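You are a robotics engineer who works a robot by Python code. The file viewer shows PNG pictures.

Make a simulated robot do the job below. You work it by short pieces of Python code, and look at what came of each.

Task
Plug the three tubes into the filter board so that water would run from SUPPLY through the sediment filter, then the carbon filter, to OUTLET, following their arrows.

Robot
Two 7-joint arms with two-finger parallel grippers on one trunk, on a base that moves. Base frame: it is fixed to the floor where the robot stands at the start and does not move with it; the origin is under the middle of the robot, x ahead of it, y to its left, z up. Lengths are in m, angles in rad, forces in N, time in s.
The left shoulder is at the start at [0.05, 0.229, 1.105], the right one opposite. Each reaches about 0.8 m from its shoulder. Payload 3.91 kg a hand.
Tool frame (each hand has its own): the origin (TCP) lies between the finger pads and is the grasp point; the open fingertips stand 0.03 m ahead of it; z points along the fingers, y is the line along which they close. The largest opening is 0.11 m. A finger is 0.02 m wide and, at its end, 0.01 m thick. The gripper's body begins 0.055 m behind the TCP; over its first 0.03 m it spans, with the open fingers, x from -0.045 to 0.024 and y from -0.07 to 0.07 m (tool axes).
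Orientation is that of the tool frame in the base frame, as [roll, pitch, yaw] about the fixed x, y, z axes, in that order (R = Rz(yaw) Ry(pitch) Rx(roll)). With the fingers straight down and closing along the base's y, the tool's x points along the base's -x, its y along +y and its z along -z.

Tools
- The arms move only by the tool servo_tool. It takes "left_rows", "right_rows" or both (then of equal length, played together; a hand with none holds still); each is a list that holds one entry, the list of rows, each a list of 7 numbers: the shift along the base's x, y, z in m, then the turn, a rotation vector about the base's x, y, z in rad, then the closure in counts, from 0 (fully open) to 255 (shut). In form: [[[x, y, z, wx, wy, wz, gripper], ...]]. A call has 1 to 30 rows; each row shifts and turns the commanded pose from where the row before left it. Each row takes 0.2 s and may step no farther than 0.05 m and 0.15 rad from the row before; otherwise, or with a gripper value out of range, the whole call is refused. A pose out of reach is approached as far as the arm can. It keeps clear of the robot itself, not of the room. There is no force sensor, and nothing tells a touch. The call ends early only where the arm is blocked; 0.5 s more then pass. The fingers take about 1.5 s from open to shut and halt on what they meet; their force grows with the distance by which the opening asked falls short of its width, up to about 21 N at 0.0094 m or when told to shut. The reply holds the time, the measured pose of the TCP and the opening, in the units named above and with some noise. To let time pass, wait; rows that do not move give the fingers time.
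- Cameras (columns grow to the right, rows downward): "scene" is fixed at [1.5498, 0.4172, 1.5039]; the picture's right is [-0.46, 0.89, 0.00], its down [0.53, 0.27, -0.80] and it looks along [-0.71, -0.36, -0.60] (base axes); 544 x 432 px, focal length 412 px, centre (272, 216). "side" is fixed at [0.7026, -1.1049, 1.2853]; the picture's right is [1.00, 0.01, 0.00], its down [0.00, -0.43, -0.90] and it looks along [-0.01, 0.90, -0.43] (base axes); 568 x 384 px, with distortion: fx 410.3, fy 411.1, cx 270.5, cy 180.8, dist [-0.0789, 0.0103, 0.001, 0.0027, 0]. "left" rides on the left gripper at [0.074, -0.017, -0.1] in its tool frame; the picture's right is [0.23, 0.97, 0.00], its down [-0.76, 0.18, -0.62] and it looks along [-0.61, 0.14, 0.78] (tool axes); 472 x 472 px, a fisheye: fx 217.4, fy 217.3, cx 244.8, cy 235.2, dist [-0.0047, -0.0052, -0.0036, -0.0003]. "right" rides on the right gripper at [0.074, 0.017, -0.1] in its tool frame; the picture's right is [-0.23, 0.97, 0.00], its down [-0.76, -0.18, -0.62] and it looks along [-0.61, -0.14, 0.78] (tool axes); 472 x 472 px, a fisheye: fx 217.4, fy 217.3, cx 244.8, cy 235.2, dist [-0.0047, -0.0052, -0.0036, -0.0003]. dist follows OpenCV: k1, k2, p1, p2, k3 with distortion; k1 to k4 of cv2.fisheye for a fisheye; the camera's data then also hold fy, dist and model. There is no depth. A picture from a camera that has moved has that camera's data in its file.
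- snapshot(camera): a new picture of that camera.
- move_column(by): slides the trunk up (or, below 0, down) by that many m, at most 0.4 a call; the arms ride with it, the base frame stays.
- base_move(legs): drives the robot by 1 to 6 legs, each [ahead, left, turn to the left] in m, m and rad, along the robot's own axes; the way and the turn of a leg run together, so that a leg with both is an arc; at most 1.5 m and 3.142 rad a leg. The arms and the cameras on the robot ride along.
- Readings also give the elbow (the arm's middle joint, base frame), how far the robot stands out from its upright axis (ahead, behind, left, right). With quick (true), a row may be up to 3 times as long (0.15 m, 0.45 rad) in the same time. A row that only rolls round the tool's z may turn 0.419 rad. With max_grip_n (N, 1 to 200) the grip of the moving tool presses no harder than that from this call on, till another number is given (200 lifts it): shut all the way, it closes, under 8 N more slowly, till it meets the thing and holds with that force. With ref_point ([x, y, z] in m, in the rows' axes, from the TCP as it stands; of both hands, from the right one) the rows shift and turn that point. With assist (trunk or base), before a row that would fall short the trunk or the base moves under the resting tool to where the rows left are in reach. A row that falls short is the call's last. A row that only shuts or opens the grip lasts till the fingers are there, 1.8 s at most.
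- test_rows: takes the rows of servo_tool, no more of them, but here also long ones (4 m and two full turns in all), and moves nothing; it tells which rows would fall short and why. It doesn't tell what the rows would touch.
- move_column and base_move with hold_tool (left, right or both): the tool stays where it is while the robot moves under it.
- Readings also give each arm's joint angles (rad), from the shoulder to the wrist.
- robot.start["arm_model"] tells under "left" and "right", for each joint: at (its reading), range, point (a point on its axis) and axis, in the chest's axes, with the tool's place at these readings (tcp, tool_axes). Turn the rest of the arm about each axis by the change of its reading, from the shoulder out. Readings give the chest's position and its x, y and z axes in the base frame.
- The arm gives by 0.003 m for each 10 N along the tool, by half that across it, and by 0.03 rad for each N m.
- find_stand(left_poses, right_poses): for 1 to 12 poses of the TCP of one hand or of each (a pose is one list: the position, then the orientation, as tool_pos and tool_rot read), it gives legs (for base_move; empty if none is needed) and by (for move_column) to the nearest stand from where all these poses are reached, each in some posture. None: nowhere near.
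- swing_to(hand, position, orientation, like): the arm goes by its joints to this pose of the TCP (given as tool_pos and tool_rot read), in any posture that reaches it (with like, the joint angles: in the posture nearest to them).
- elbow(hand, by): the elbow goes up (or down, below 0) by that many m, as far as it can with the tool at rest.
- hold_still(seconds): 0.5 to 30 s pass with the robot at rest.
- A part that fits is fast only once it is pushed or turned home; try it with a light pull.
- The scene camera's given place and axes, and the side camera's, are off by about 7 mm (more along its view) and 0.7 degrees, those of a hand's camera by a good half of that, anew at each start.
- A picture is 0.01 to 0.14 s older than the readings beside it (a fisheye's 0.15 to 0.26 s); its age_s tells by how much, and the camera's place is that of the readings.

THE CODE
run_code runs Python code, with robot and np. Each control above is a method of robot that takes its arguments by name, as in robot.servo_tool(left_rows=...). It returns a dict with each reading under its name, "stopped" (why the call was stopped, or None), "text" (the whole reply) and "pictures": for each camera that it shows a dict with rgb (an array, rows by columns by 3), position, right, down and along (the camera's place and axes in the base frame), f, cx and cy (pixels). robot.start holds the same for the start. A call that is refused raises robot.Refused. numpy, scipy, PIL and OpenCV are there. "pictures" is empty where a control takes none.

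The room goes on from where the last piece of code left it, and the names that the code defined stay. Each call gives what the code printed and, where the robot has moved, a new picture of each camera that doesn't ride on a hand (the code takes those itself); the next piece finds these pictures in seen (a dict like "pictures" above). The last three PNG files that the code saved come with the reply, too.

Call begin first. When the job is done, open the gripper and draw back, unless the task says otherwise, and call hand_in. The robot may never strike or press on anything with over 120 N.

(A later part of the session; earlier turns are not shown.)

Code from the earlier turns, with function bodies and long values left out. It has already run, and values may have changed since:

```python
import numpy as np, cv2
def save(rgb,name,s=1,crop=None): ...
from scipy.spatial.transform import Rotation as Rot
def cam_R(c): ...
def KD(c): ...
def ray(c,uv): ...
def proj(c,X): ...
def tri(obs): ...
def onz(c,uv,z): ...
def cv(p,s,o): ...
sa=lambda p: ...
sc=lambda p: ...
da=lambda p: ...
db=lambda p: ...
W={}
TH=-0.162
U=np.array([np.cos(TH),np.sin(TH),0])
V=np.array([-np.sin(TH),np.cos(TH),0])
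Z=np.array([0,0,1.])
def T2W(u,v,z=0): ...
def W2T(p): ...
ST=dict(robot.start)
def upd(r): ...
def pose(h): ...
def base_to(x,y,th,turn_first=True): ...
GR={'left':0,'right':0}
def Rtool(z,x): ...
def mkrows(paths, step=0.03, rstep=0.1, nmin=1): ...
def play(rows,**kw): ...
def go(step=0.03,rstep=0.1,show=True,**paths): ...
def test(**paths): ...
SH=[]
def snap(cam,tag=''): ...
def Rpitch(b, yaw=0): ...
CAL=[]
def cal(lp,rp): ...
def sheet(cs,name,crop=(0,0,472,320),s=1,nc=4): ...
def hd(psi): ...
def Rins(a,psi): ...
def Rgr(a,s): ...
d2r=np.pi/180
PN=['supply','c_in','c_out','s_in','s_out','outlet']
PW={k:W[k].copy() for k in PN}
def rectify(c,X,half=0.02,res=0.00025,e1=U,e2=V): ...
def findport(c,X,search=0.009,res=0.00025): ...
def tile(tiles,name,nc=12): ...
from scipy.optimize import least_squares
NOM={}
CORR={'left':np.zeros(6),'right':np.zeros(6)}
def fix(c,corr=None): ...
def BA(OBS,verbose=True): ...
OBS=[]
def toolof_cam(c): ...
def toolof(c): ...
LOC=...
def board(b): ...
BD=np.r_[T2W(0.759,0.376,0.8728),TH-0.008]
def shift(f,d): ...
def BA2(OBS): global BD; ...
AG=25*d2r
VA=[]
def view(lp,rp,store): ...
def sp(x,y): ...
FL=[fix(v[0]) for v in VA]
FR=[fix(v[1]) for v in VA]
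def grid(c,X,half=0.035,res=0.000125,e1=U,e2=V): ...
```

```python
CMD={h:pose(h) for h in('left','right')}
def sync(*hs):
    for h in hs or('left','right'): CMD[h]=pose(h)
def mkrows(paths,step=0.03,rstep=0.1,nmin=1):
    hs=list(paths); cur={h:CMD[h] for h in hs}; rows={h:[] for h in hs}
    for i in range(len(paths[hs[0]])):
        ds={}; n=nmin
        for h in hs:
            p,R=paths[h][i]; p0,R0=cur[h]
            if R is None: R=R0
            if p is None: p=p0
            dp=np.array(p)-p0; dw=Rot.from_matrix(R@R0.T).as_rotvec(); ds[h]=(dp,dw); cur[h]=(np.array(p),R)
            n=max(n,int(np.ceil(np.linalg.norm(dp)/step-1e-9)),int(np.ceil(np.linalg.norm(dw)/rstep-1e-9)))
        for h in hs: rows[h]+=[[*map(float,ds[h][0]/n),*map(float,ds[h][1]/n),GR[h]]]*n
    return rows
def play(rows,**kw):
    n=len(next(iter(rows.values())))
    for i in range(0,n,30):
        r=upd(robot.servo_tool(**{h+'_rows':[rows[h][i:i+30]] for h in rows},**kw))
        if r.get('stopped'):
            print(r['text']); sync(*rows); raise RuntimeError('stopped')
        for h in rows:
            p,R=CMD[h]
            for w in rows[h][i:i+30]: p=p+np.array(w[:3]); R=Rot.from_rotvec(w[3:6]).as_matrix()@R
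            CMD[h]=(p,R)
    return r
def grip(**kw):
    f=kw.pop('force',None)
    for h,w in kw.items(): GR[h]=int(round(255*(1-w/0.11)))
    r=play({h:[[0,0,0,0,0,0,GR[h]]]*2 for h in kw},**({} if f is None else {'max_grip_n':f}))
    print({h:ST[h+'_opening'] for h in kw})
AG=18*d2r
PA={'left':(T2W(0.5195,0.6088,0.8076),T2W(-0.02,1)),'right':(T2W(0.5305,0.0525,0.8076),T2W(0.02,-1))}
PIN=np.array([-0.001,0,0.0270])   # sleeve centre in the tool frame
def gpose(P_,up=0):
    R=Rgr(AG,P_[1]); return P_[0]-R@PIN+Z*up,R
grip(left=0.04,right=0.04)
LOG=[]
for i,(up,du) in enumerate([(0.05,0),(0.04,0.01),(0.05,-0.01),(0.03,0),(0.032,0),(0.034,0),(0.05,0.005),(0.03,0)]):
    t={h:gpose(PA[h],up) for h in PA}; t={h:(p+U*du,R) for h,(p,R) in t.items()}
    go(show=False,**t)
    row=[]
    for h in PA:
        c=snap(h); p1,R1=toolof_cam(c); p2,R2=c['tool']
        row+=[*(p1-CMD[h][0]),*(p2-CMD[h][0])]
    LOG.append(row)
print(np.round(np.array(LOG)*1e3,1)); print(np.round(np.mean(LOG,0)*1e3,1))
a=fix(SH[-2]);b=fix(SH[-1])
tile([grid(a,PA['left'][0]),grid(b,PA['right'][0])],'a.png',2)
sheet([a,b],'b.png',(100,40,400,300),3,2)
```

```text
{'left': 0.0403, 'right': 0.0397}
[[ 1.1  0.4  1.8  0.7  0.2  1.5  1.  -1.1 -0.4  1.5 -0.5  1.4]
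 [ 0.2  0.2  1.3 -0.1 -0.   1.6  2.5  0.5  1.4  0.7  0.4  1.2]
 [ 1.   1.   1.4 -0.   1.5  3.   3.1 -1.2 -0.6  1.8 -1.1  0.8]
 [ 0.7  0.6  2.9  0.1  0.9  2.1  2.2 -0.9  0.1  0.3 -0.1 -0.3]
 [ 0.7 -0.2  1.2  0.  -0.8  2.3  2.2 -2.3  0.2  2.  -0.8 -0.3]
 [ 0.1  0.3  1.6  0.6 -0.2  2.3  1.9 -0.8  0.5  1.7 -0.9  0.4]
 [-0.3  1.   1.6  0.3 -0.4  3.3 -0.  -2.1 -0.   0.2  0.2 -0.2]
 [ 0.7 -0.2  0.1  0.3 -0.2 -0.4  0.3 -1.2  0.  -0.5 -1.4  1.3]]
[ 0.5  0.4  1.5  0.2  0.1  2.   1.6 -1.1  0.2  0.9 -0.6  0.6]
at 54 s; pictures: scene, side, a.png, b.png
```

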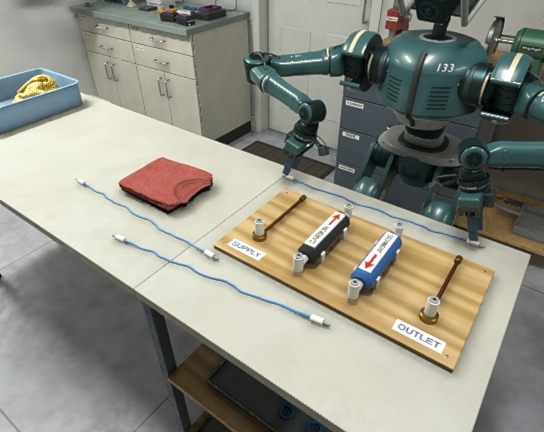

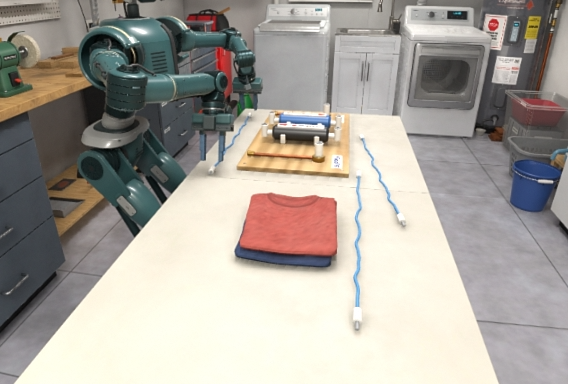

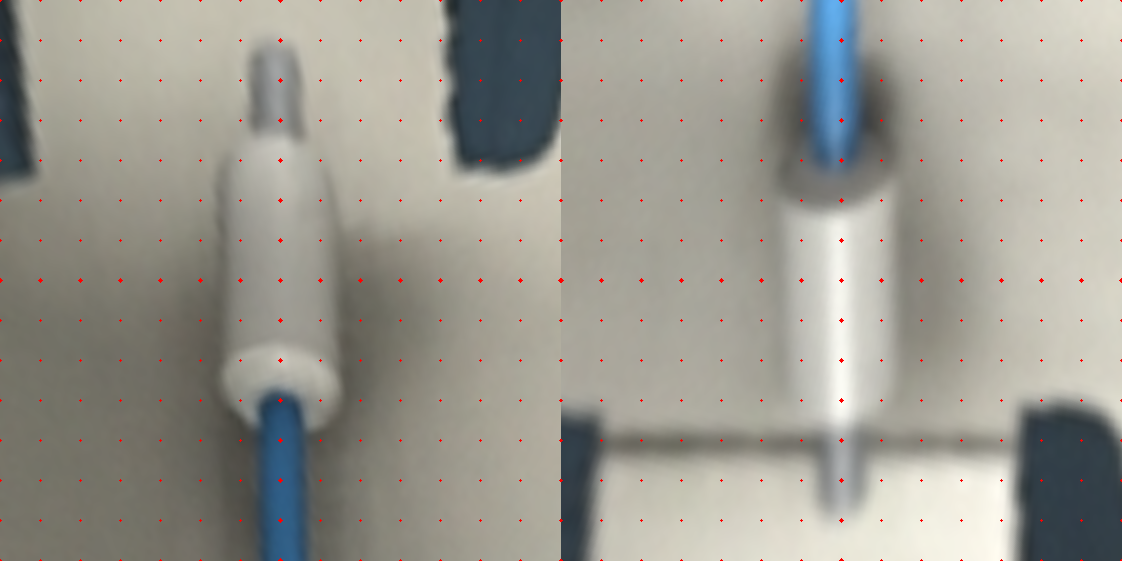

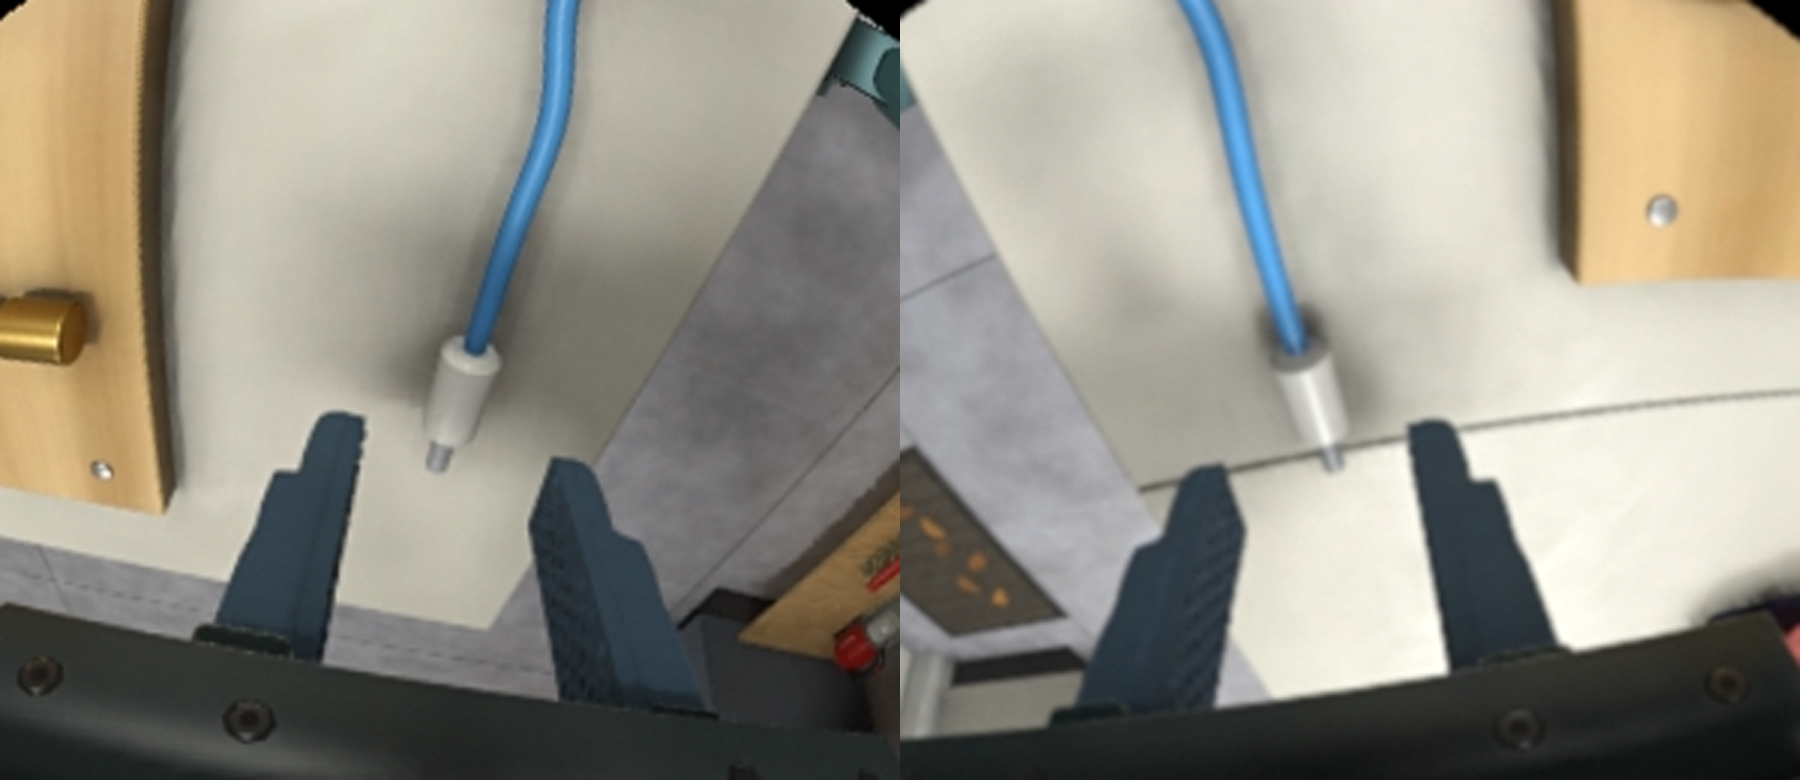

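```python
m=np.mean(LOG,0)
CMD['left']=(CMD['left'][0]+(m[0:3]+m[3:6])/2,CMD['left'][1]);CMD['right']=(CMD['right'][0]+(m[6:9]+m[9:12])/2,CMD['right'][1])
go(step=0.01,**{h:gpose(PA[h],0.008) for h in PA})
go(step=0.004,**{h:gpose(PA[h],0.0) for h in PA})
a0=snap('left');b0=snap('right')
for c in(a0,b0): print(np.round((toolof(c)[0]-CMD[c['cam']][0])*1e3,1))
grip(left=0.018,right=0.018)
grip(left=0,right=0)
upd(robot.hold_still(seconds=0.7))
a=snap('left');b=snap('right');print(ST['left_opening'],ST['right_opening'])
def cyl(p,s,r,l0,l1,n=24):
    s=s/np.linalg.norm(s);e1=np.cross(s,[0.3,0.5,0.8]);e1/=np.linalg.norm(e1);e2=np.cross(s,e1);t=np.linspace(0,2*np.pi,n)
    return [p+s*l+r*(np.outer(np.cos(t),e1)+np.outer(np.sin(t),e2)) for l in(l0,l1)]
def overlay(f,rings,center,half=40,s=8,pts=[]):
    uv=proj(f,center); x0=int(np.clip(uv[0]-half,0,f['rgb'].shape[1]-2*half));y0=int(np.clip(uv[1]-half,0,f['rgb'].shape[0]-2*half))
    im=cv2.resize(np.ascontiguousarray(f['rgb'][y0:y0+2*half,x0:x0+2*half]),None,fx=s,fy=s,interpolation=cv2.INTER_CUBIC)
    for rg in rings:
        col=(255,0,0)
        if isinstance(rg,tuple): rg,col=rg
        q=(proj(f,rg)-[x0,y0]+.5)*s-.5
        for x in q.reshape(-1,2): cv2.circle(im,(int(round(x[0])),int(round(x[1]))),1,col,-1)
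    cv2.putText(im,f"{f['cam']} {x0},{y0} x{s}",(2,12),0,0.45,(255,255,0),1)
    return im
def plugrings(p,s): return cyl(p,s,0.007,-0.014,0.014)+cyl(p,s,0.003,0.014,0.029,12)
INH={h:(PIN.copy(),np.array([-np.cos(AG),0,np.sin(AG)])) for h in PA}
def plugW(h,tool): p,R=tool; return p+R@INH[h][0],R@INH[h][1]
def ownview(c,**k):
    f=fix(c);p,s=plugW(c['cam'],f['tool']);return overlay(f,plugrings(p,s),p,**k)
tile([ownview(c) for c in(a0,b0,a,b)],'a.png',2)
```

```text
left T [0.5184 0.5984 0.8405] err mm [-1.5 -0.8 -0.5] rot [0.002 0.001 0.004] q [ 1.4   1.04 -1.69  2.22 -1.91  1.71 -0.34] open 0.0403
right T [0.5294 0.0614 0.8413] err mm [-0.9 -0.2  0.3] rot [-0.002 -0.002 -0.001] q [ 1.42  0.99 -1.7   2.2  -1.9   1.71 -0.34] open 0.0397
left T [0.5199 0.5991 0.8336] err mm [ 0.1 -0.4  0.6] rot [0.002 0.003 0.005] q [ 1.38  1.03 -1.7   2.21 -1.92  1.7  -0.34] open 0.0403
right T [0.529  0.0617 0.8334] err mm [-1.3  0.2  0.4] rot [-0.001 -0.004 -0.001] q [ 1.4   0.98 -1.71  2.2  -1.92  1.7  -0.34] open 0.0397
[-0.7 -1.  -0.1]
[-0.6  0.2  0.4]
{'left': 0.0184, 'right': 0.018}
{'left': 0.0137, 'right': 0.0136}
0.0137 0.0136
at 58 s; pictures: scene, side, a.png
```

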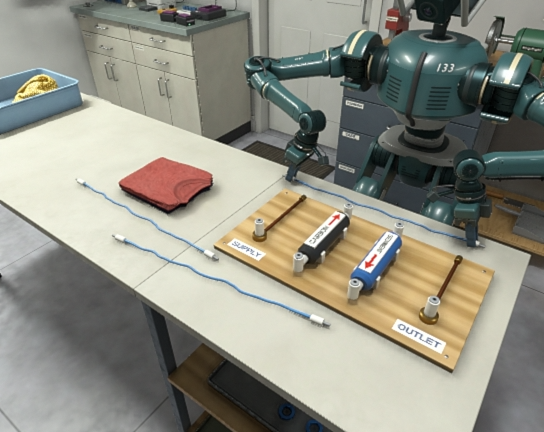

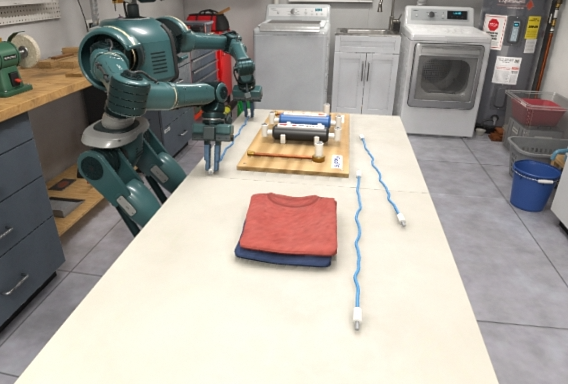

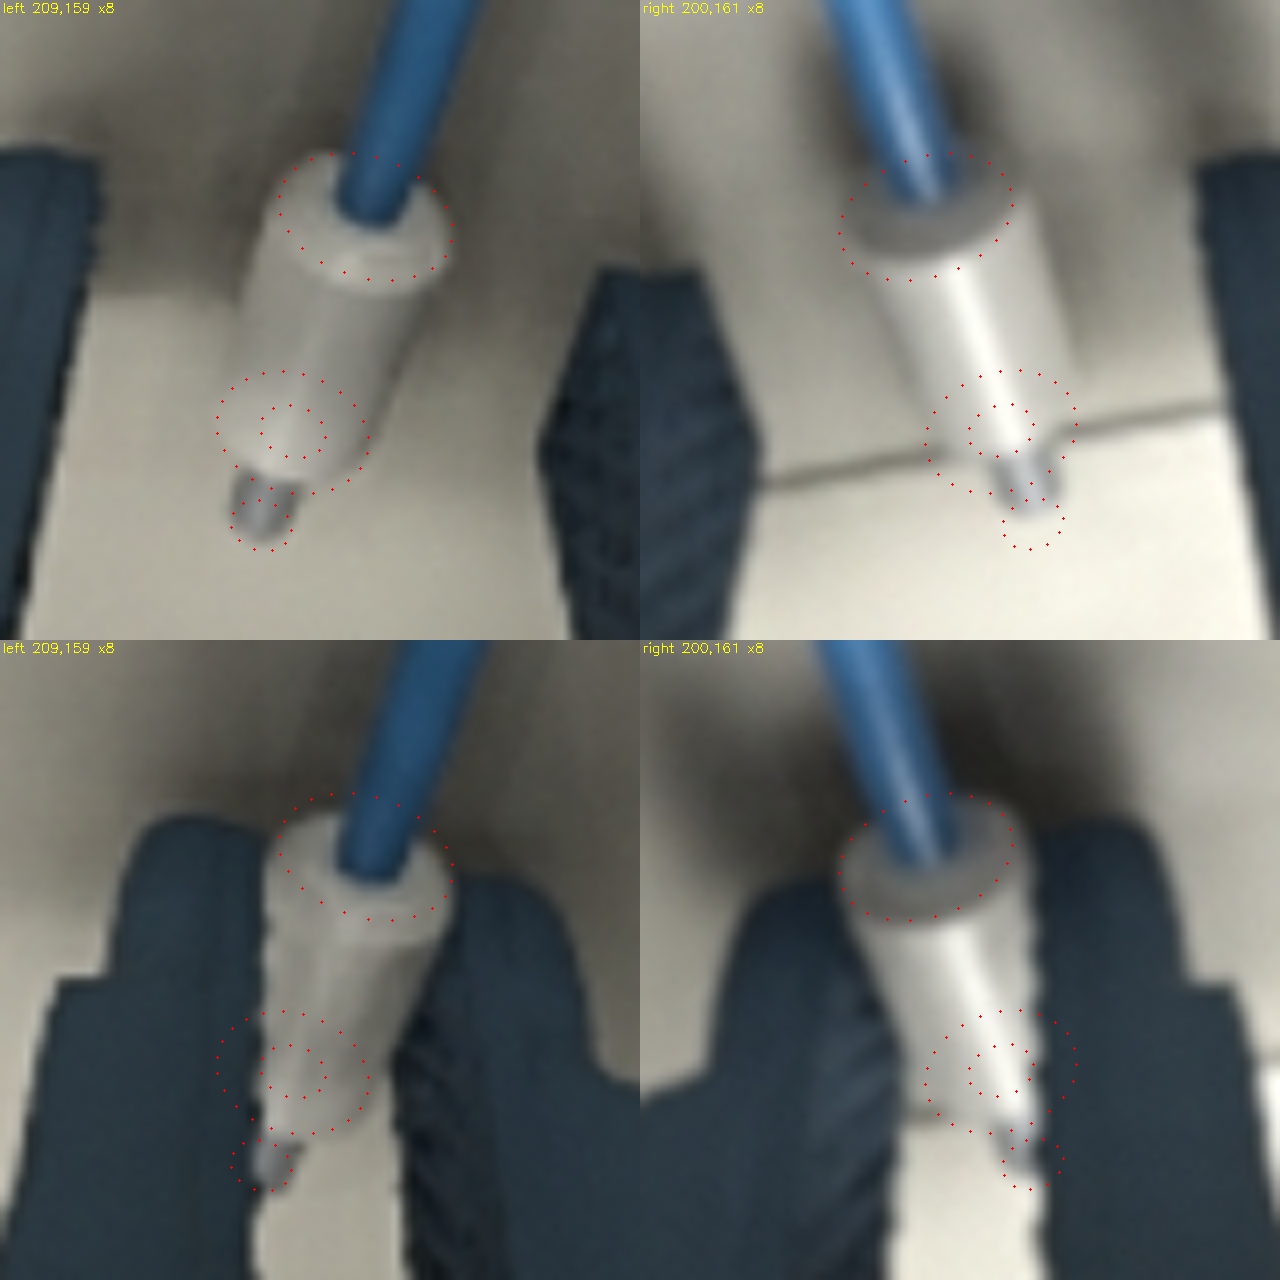

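```python
def ppose(h,p,s,zdir=None,psi=None):
    # tool pose that puts the sleeve centre at p, plug direction s, with the tool's y as given by R
    pass
def at(h,p,R,l=0.0):
    # tool pose with orientation R that puts the point l along the plug (from sleeve centre) at p
    return p-R@(INH[h][0]+l*INH[h][1]),R
def Rarch(h,tilt,psi=None):
    # plug pointing outward (tilt 0) to straight down (pi/2); psi: heading of the "inward" direction
    if psi is None: psi=-np.pi/2 if h=='left' else np.pi/2
    d=hd(psi); R=Rgr(AG,-d)
    return Rot.from_rotvec(np.cross(-d,-Z)*tilt).as_matrix()@R
go(step=0.01,left=at('left',T2W(0.5195,0.604,0.84),Rarch('left',0)),right=at('right',T2W(0.5305,0.057,0.84),Rarch('right',0)))
go(step=0.02,left=at('left',T2W(0.53,0.585,0.96),Rarch('left',0.4)),right=at('right',T2W(0.53,0.075,0.96),Rarch('right',0.4)))
a=snap('left');b=snap('right')
tile([ownview(c) for c in(a,b)],'a.png',2)
```

```text
left T [0.5168 0.5934 0.8636] err mm [-2.9 -0.8 -1.8] rot [0.001 0.003 0.008] q [ 1.47  1.03 -1.68  2.25 -1.84  1.75 -0.34] open 0.0137
right T [0.5304 0.0664 0.8661] err mm [-0.   0.1  0.7] rot [-0.002 -0.003  0.   ] q [ 1.48  0.98 -1.69  2.22 -1.83  1.75 -0.32] open 0.0136
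left T [0.5328 0.5853 0.986 ] err mm [ 2.6 -1.5 -1. ] rot [-0.002  0.002  0.005] q [ 1.6   1.22 -1.37  2.18 -1.38  1.68 -0.58] open 0.0137
right T [0.528  0.0737 0.9874] err mm [-1.9  0.4  0.4] rot [-0.003 -0.001  0.002] q [ 1.62  1.19 -1.39  2.21 -1.37  1.67 -0.52] open 0.0136
at 61 s; pictures: scene, side, a.png
```

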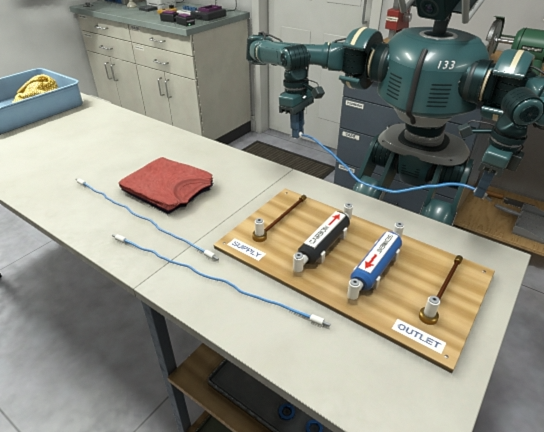

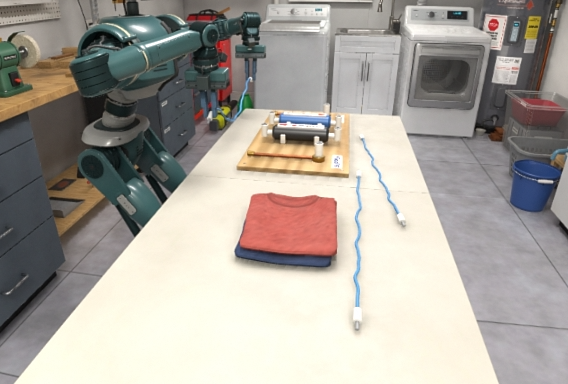

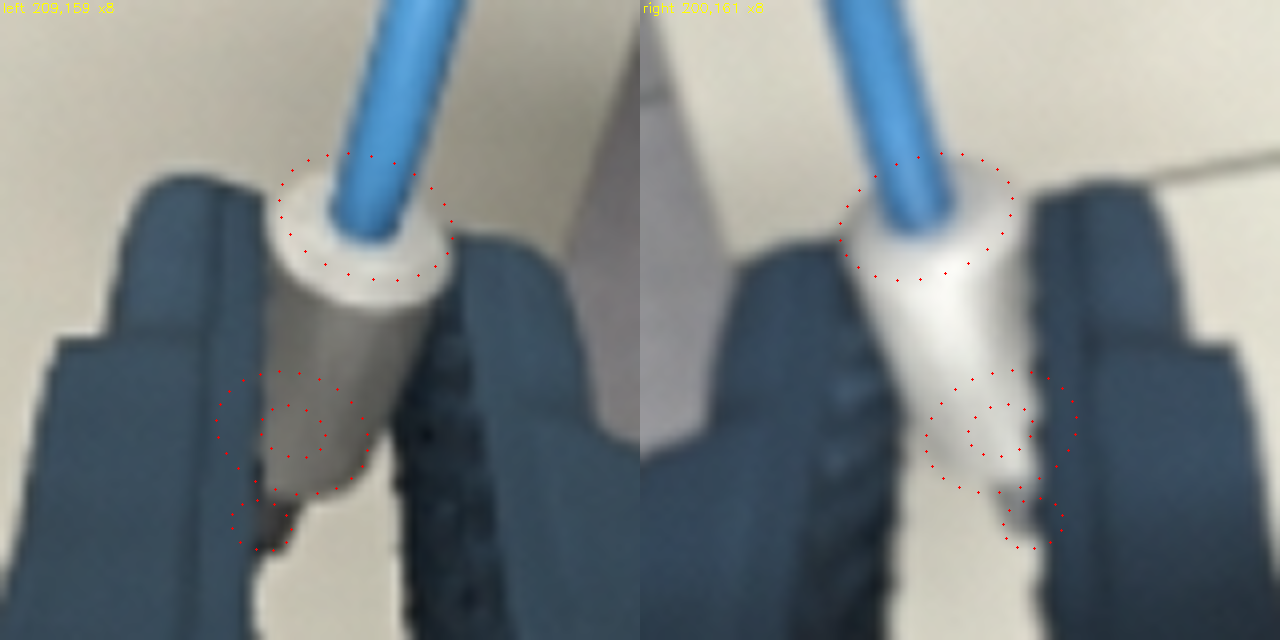

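```python
REFA=(a,b)
go(step=0.02,rstep=0.08,left=[at('left',T2W(0.56,0.57,1.02),Rarch('left',0.9)),at('left',T2W(0.60,0.50,1.05),Rarch('left',np.pi/2,-70*d2r))],
   right=[at('right',T2W(0.56,0.09,1.02),Rarch('right',0.9)),at('right',T2W(0.60,0.15,1.05),Rarch('right',np.pi/2,70*d2r))])
upd(robot.hold_still(seconds=1))
a=snap('left');b=snap('right')
tile([ownview(c) for c in(a,b)],'a.png',2)
sheet([a,b],'b.png',(0,0,472,320),2,2)
```

```text
left T [0.591  0.5233 1.0599] err mm [-0.4 -0.5  0.6] rot [-0.001  0.002  0.004] q [ 1.27  1.45 -1.21  2.11 -0.62  0.68 -1.02] open 0.0137
right T [0.5912 0.128  1.0576] err mm [ 0.2  1.9 -1.7] rot [-0.003 -0.006  0.001] q [ 1.29  1.46 -1.23  2.13 -0.62  0.66 -1.02] open 0.0136
at 66 s; pictures: scene, side, a.png, b.png
```

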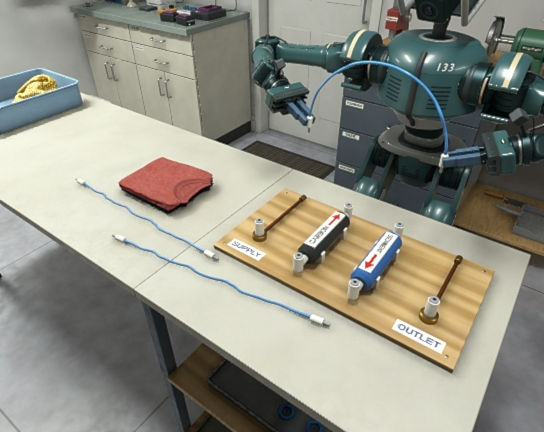

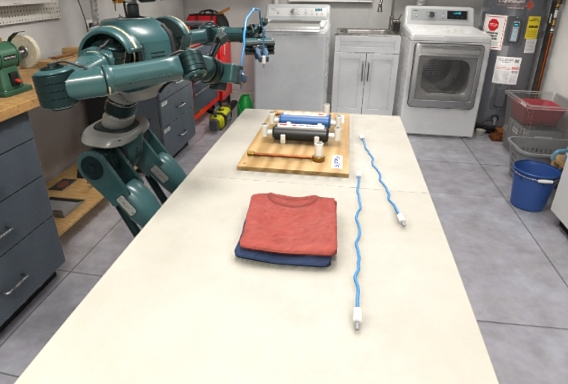

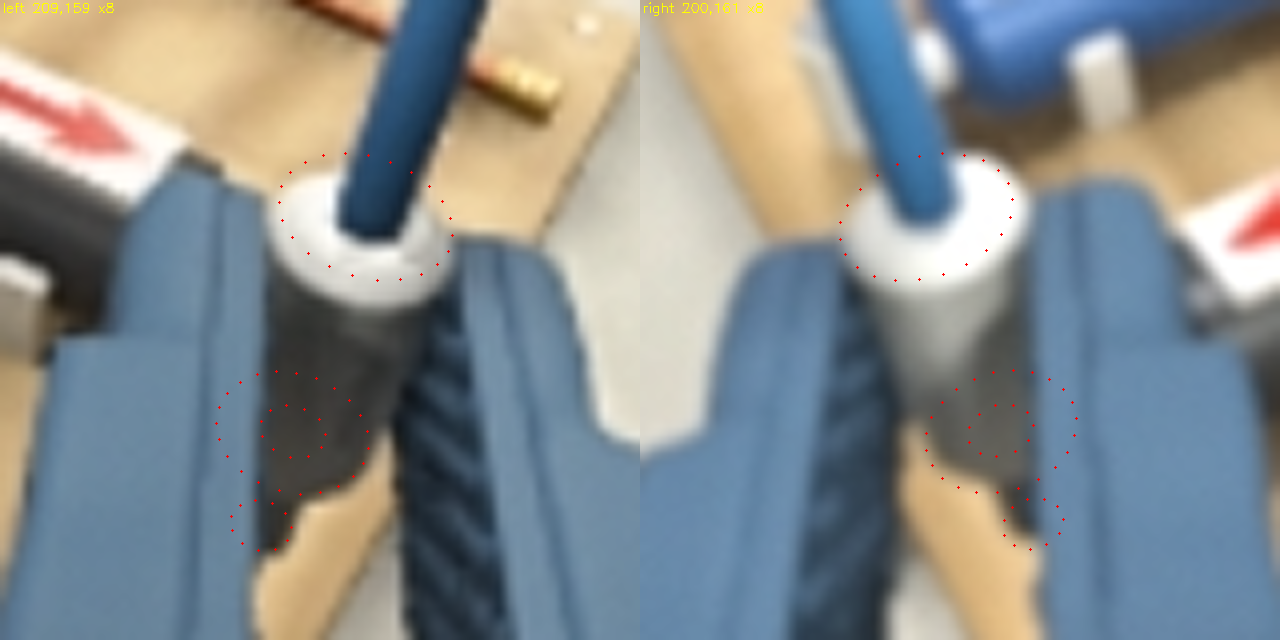

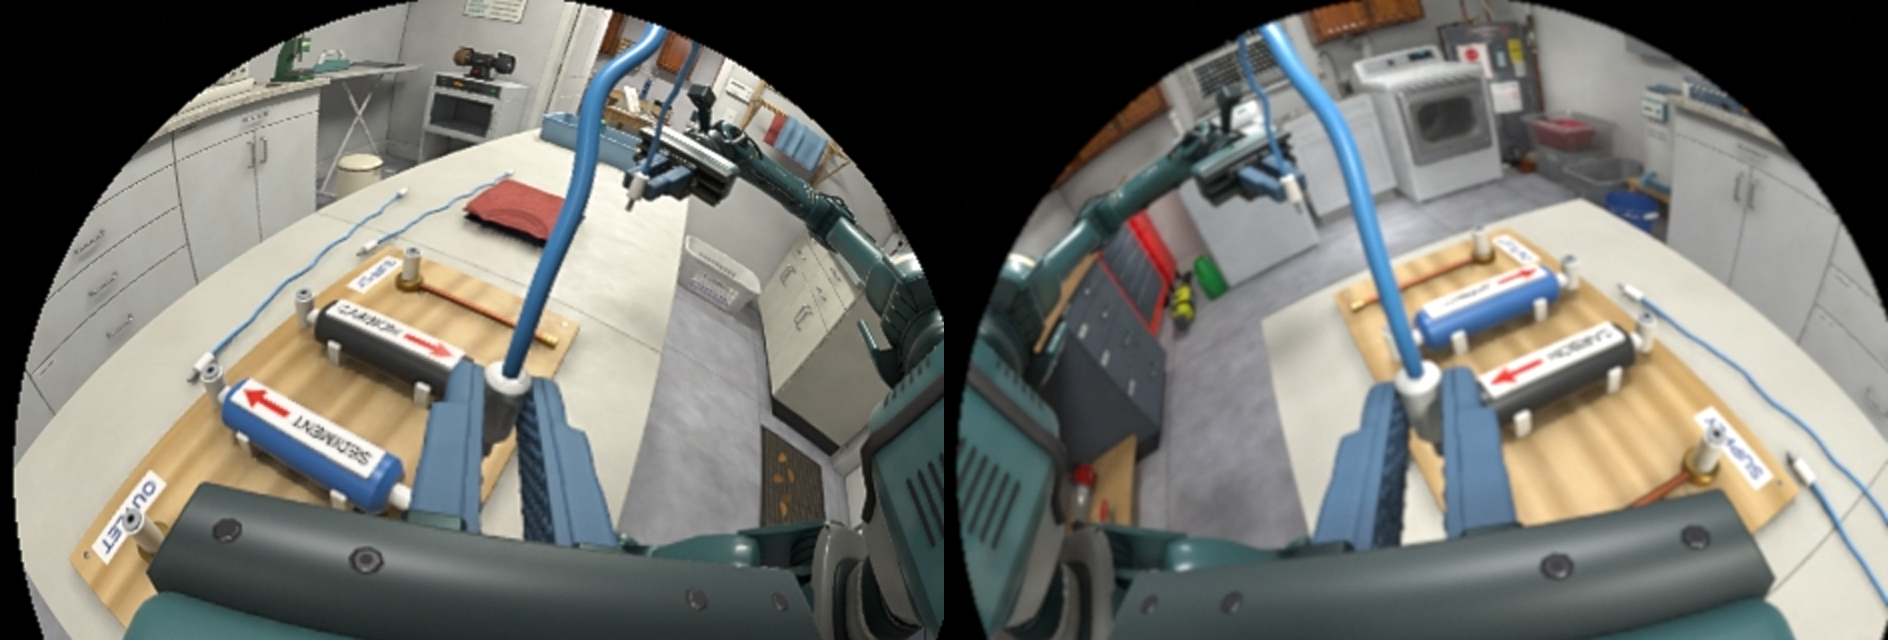

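```python
go(step=0.02,rstep=0.08,left=at('left',T2W(0.68,0.40,1.03),Rarch('left',np.pi/2,-45*d2r)),right=at('right',T2W(0.68,0.26,1.03),Rarch('right',np.pi/2,45*d2r)))
upd(robot.hold_still(seconds=1))
def crossview(a,b,**k):
    fa,fb=fix(a),fix(b);out=[]
    for f,g in((fb,fa),(fa,fb)):
        p,s=plugW(g['cam'],g['tool']);out.append(overlay(f,plugrings(p,s),p+s*0.007,**k))
    return out
a=snap('left');b=snap('right');XA=[(a,b)]
tile([ownview(c) for c in(a,b)]+crossview(a,b),'a.png',2)
sheet([a,b],'b.png',(0,0,472,320),2,2)
```

```text
left T [0.662  0.4172 1.0388] err mm [-0.2 -0.7 -0.5] rot [-0.001 -0.    -0.005] q [ 1.4   1.04 -1.4   2.21 -2.37  0.52  0.79] open 0.0137
right T [0.6615 0.2427 1.0381] err mm [-0.4  0.7 -1.2] rot [-0.001 -0.003  0.004] q [ 1.38  1.01 -1.38  2.22 -2.44  0.57  0.85] open 0.0136
at 70 s; pictures: scene, side, a.png, b.png
```

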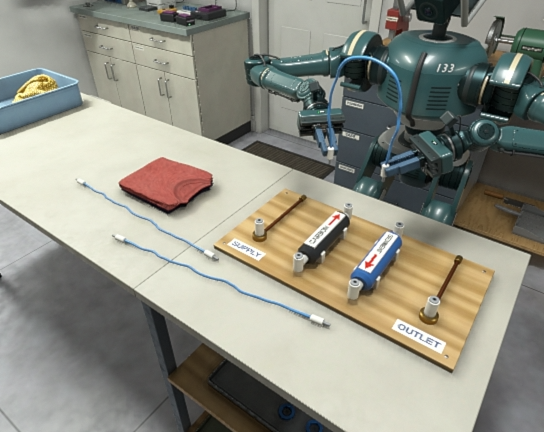

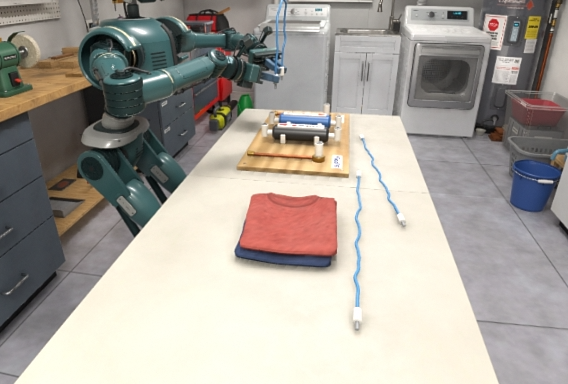

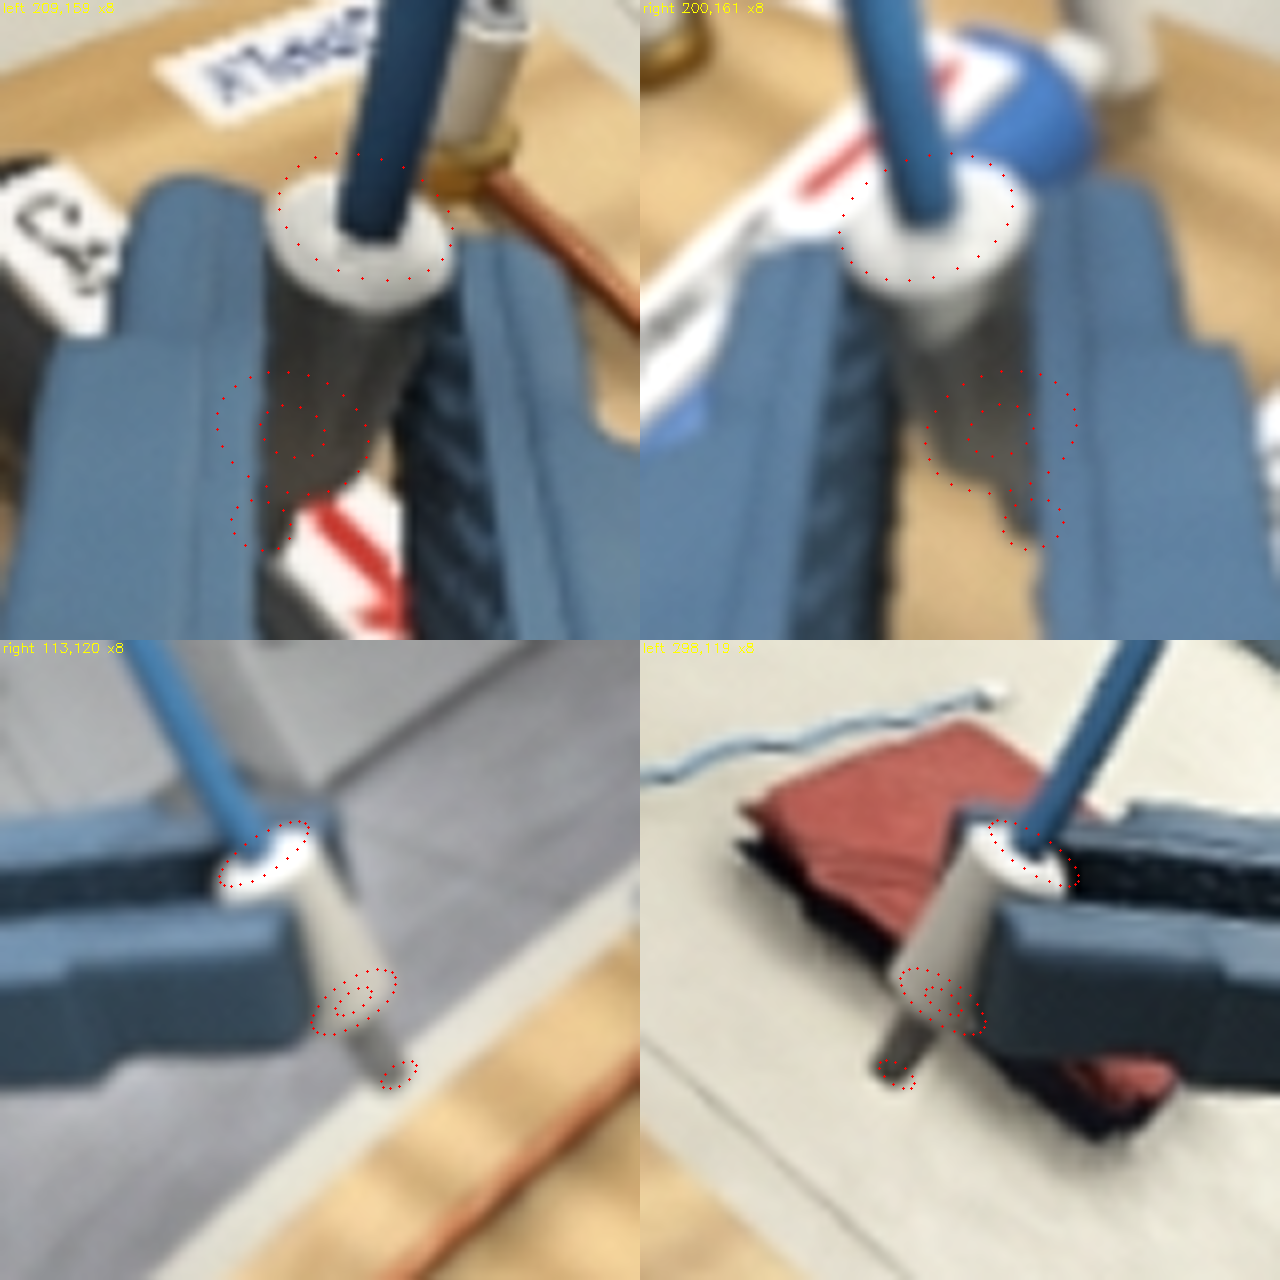

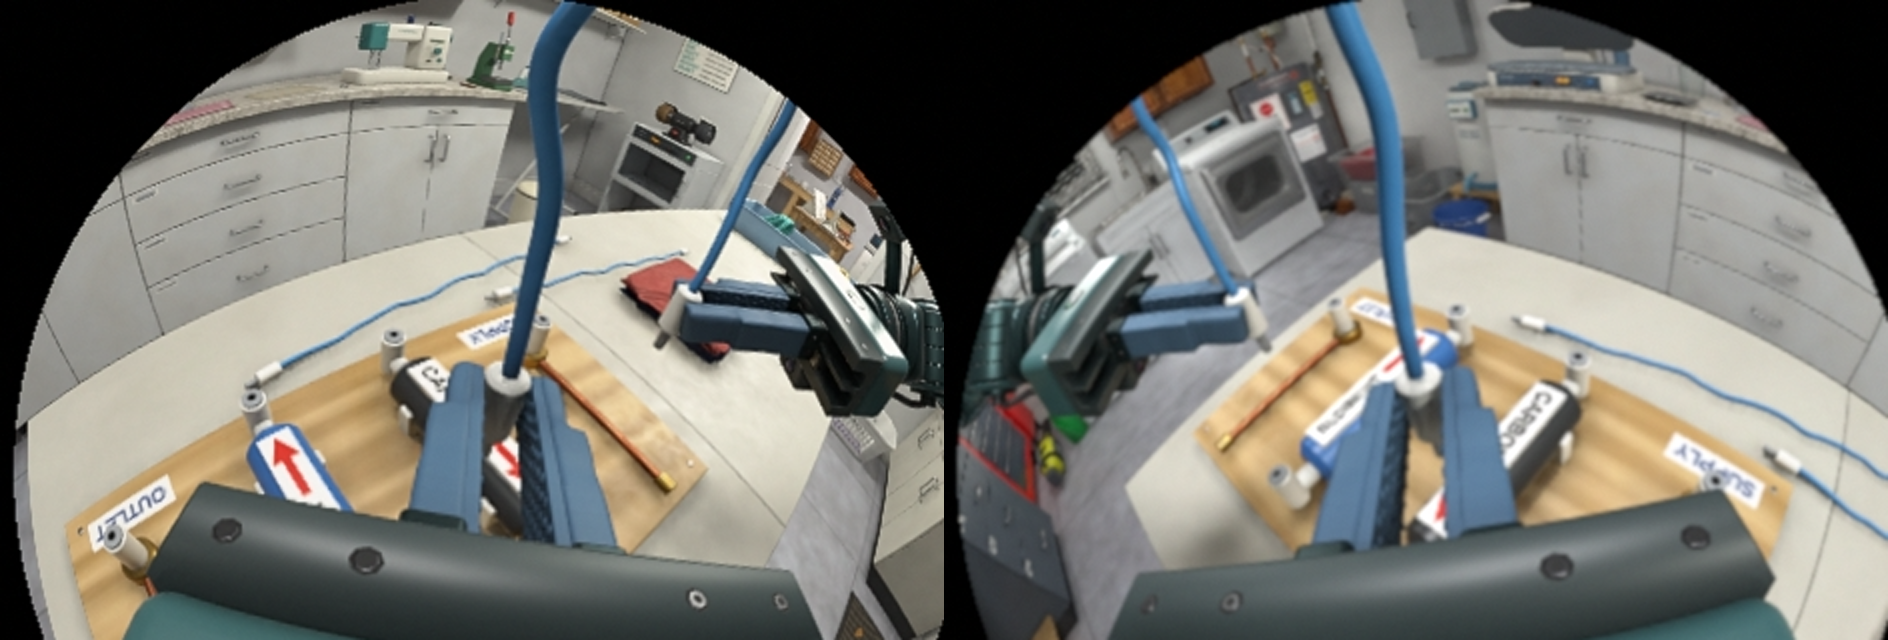

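```python
from scipy.ndimage import map_coordinates
DIM=np.array([0.0073,0.014,0.003,0.029])  # sleeve r, half length, stem r, tip distance
def plugrings(p,s): return cyl(p,s,DIM[0],-DIM[1],DIM[1])+cyl(p,s,DIM[2],DIM[1],DIM[3],12)
def refine(c,skip=(),verbose=False):
    # camera pose refined on the visible free ports
    f=fix(c);ob=[]
    for k in PN:
        if k in skip or k in USED: continue
        uv=proj(f,PW[k]); dist=np.linalg.norm(PW[k]-f['position'])
        if np.hypot(uv[0]-244.8,uv[1]-235.2)>228 or uv[1]>275 or dist>0.42: continue
        uv2,s,Xp,im=findport(f,PW[k],0.004)
        if s>0.96 and np.linalg.norm(uv2-uv)<2.5: ob.append((k,uv2))
    if not ob: f['nport']=0; return f
    def res(d):
        g=shift(f,d); return np.r_[np.concatenate([(proj(g,PW[k])-uv)/0.15 for k,uv in ob]),d[:3]/6e-4,d[3:]/7e-4]
    s=least_squares(res,np.zeros(6),x_scale=1e-3,loss='soft_l1',f_scale=2)
    if verbose: print(c['cam'],[k for k,_ in ob],'shift mm',np.round(s.x[:3]*1e3,2),'res',np.round(s.fun[:-6]*0.15,2))
    g=shift(f,s.x);g['nport']=len(ob);return g
USED=set()
def intool(f,tool):
    p,R=tool;g=dict(f);g['position']=R.T@(f['position']-p);g['right'],g['down'],g['along']=(R.T@cam_R(f)).T;return g
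def edgepts(C,p,s,dim):
    r,hl,rs,lt=dim
    v=C-p;e1=v-s*(v@s);D=np.linalg.norm(e1);e1=e1/D;e2=np.cross(s,e1)
    P_=[];N_=[];K_=[]
    def rad(t): return np.cos(t)*e1+np.sin(t)*e2
    def tan(t): return -np.sin(t)*e1+np.cos(t)*e2
    for t in np.linspace(-np.pi,np.pi,28,endpoint=False): P_.append(p-hl*s+r*rad(t));N_.append(tan(t));K_.append(0)
    t0=np.arccos(r/D)
    for sg in(-1,1):
        for l in np.linspace(-0.8,0.85,9): P_.append(p+l*hl*s+r*rad(sg*t0));N_.append(s);K_.append(1)
    for t in np.linspace(-1.2,1.2,11): P_.append(p+hl*s+r*rad(t));N_.append(tan(t));K_.append(2)
    t1=np.arccos(rs/D)
    for sg in(-1,1):
        for l in np.linspace(0.15,0.9,8): P_.append(p+(hl+l*(lt-hl))*s+rs*rad(sg*t1));N_.append(s);K_.append(3)
    for t in np.linspace(-0.7,0.7,5): P_.append(p+lt*s+rs*rad(t));N_.append(tan(t));K_.append(4)
    return np.array(P_),np.array(N_),np.array(K_)
def visible(C,Pt,K_,p,s,dim,gap=0.0068,fingers=True):
    d=C-Pt;d/=np.linalg.norm(d,axis=1)[:,None]
    Q=Pt[:,None]+d[:,None]*np.linspace(0.0,0.07,141)[None,:,None]
    m=0.0008
    occ=np.zeros(len(Pt),bool)
    if fingers: occ=((abs(Q[...,0])<0.01+m)&(abs(Q[...,1])>gap-m)&(abs(Q[...,1])<gap+0.014)&(Q[...,2]<0.03+m)).any(1)
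    l=(Q-p)@s;rr=np.linalg.norm(Q-p-l[...,None]*s,axis=2)
    occ|=((l<-dim[1])&(rr<0.0042)).any(1)
    occ|=(K_>=3)&((abs(l)<dim[1]+0.001)&(rr<dim[0]+0.0006)).any(1)
    return ~occ
def search(f,Pt,Tn,rng):
    uv=proj(f,Pt).reshape(-1,2);t=proj(f,Pt+Tn*1e-4).reshape(-1,2)-uv;t/=np.linalg.norm(t,axis=1)[:,None];n=np.stack([-t[:,1],t[:,0]],1)
    o=np.arange(-rng-0.5,rng+0.51,0.1)
    if 'spl' not in f: f['spl']=[__import__('scipy.ndimage').ndimage.spline_filter(f['rgb'][...,k].astype(float)) for k in range(3)]
    pr=0
    for w in(-0.5,0,0.5):
        q=uv[:,None]+n[:,None]*o[None,:,None]+t[:,None]*w
        pr=pr+np.stack([map_coordinates(f['spl'][k],[q[...,1],q[...,0]],prefilter=False) for k in range(3)],-1)/3
    g=np.linalg.norm(pr[:,10:]-pr[:,:-10],axis=2);oo=o[5:-5]
    j=np.argmax(g*np.exp(-0.5*(oo/(rng*1.2))**2),1)
    for i in range(len(j)):
        while 0<j[i]<len(oo)-1 and max(g[i,j[i]-1],g[i,j[i]+1])>g[i,j[i]]: j[i]+=1 if g[i,j[i]+1]>g[i,j[i]-1] else -1
    ok=(j>0)&(j<len(oo)-1)&(g[np.arange(len(j)),j]>16)
    return uv+n*oo[j][:,None],n,ok
def fitplug(views,p0,s0,fitdim=False,rngs=(3,2,1.5,1.2),verbose=True,prior=(0.003,0.001,0.003,0.1,0.02)):
    # views: cameras in the holder's tool frame, with 'sig' = sd of a common pixel shift
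    global DIM
    def unpack(x):
        s=s0+x[3]*np.cross([0,1,0],s0)+x[4]*np.array([0,1.,0]);return p0+x[:3],s/np.linalg.norm(s),DIM+x[5:9]
    x=np.zeros(9+2*len(views))
    for rng in rngs:
        p,s,dim=unpack(x);M=[]
        for i,f in enumerate(views):
            Pt,Tn,K_=edgepts(f['position'],p,s,dim);vis=visible(f['position'],Pt,K_,p,s,dim,fingers=f.get('fingers',True))
            g=dict(f);g['cx']=f['cx']+x[9+2*i];g['cy']=f['cy']+x[10+2*i]
            e,n,ok=search(g,Pt,Tn,rng);f['spl']=g['spl'];M.append((e,n,ok&vis,K_))
        def res(x):
            p,s,dim=unpack(x);out=[]
            for i,(f,(e,n,ok,K_)) in enumerate(zip(views,M)):
                uv=proj(f,edgepts(f['position'],p,s,dim)[0])+x[9+2*i:11+2*i]
                out+=list((((uv-e)*n).sum(1)/0.35)[ok])
            return np.r_[out,x[:5]/np.array(prior),x[5:9]/(0.001 if fitdim else 1e-6),x[9:]/np.repeat([f['sig'] for f in views],2)]
        sol=least_squares(res,x,x_scale=np.r_[[1e-3]*3,.02,.02,[1e-3 if fitdim else 1e-6]*4,[0.3]*(2*len(views))],loss='cauchy',f_scale=1.5);x=sol.x
    p,s,dim=unpack(x)
    if fitdim: DIM=dim
    if verbose: print('centre',np.round(p*1e3,2),'tip',np.round((p+s*dim[3])*1e3,2),'angle',round(np.degrees(np.arctan2(s[2],-s[0])),1),round(np.degrees(s[1]),1),'dim',np.round(dim*1e3,2),'shifts',np.round(x[9:],1),'n',[int(m[2].sum()) for m in M])
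    tiles=[]
    for i,(f,(e,n,ok,K_)) in enumerate(zip(views,M)):
        g=dict(f);g['cx']=f['cx']+x[9+2*i];g['cy']=f['cy']+x[10+2*i]
        Pt=edgepts(f['position'],p,s,dim)[0]
        tiles.append(overlay(g,[(Pt[ok],(0,255,0)),(Pt[~ok],(255,0,0))],p+s*0.006,half=32,s=7))
    return p,s,tiles
def viewsfor(h,pairs):
    vs=[]
    for fa,fb in pairs:
        own,oth=(fa,fb) if h=='left' else (fb,fa)
        v=intool(own,own['tool']);v['sig']=0.02;vs.append(v)
        v=intool(oth,own['tool']);v['sig']=0.7;vs.append(v)
    return vs
for (dl,pl,pr_) in [(0.02,-30,60),(-0.02,-60,30)]:
    go(step=0.02,rstep=0.08,show=False,left=at('left',T2W(0.72,0.39,0.99+dl),Rarch('left',np.pi/2,pl*d2r)),right=at('right',T2W(0.72,0.27,0.99-dl),Rarch('right',np.pi/2,pr_*d2r)))
    upd(robot.hold_still(seconds=0.7)); XA.append((snap('left'),snap('right')))
prs=[(refine(a,verbose=True),refine(b,verbose=True)) for a,b in XA]
TT=[]
for h in('left','right'):
    p,s,t=fitplug(viewsfor(h,prs),*INH[h],fitdim=True);TT+=t
tile(TT,'a.png',4)
```

```text
left ['c_in', 's_out', 'outlet'] shift mm [ 0.34 -0.58 -0.13] res [ 0.01  0.01 -0.02  0.05  0.04 -0.1 ]
right ['supply', 'c_in', 's_in'] shift mm [ 1.68  0.15 -0.65] res [-0.07  0.03  0.    0.03  0.14 -0.12]
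left ['c_in', 's_out', 'outlet'] shift mm [-0.86 -0.01 -0.46] res [ 0.03  0.13  0.08  0.05 -0.09 -0.07]
right ['c_in', 's_in'] shift mm [ 0.75 -0.12  0.37] res [ 0.03 -0.03  0.02 -0.02]
left ['c_in', 'c_out', 's_out'] shift mm [-0.26 -0.52 -0.61] res [ 0.07  0.07 -0.04 -0.02  0.01 -0.02]
right ['supply', 'c_in', 's_out'] shift mm [ 0.56  0.2  -0.25] res [-0.09 -0.11  0.12  0.03 -0.04  0.08]
centre [-2.29  0.13 26.91] tip [-29.13  -0.1   34.91] angle 16.6 -0.5 dim [ 7.71 12.65  3.05 28.01] shifts [-0.  -0.   0.2 -0.6  0.  -0.  -0.2 -0.   0.   0.  -0.2 -0.4] n [19, 47, 18, 41, 16, 38]
centre [-1.66  0.41 28.28] tip [-29.44   0.64  37.13] angle 17.7 0.5 dim [ 7.62 12.63  3.1  29.16] shifts [ 0.  -0.   1.3  0.  -0.  -0.   0.5 -0.  -0.   0.   0.3 -0.2] n [20, 51, 21, 48, 21, 48]
at 76 s; pictures: scene, side, a.png
```

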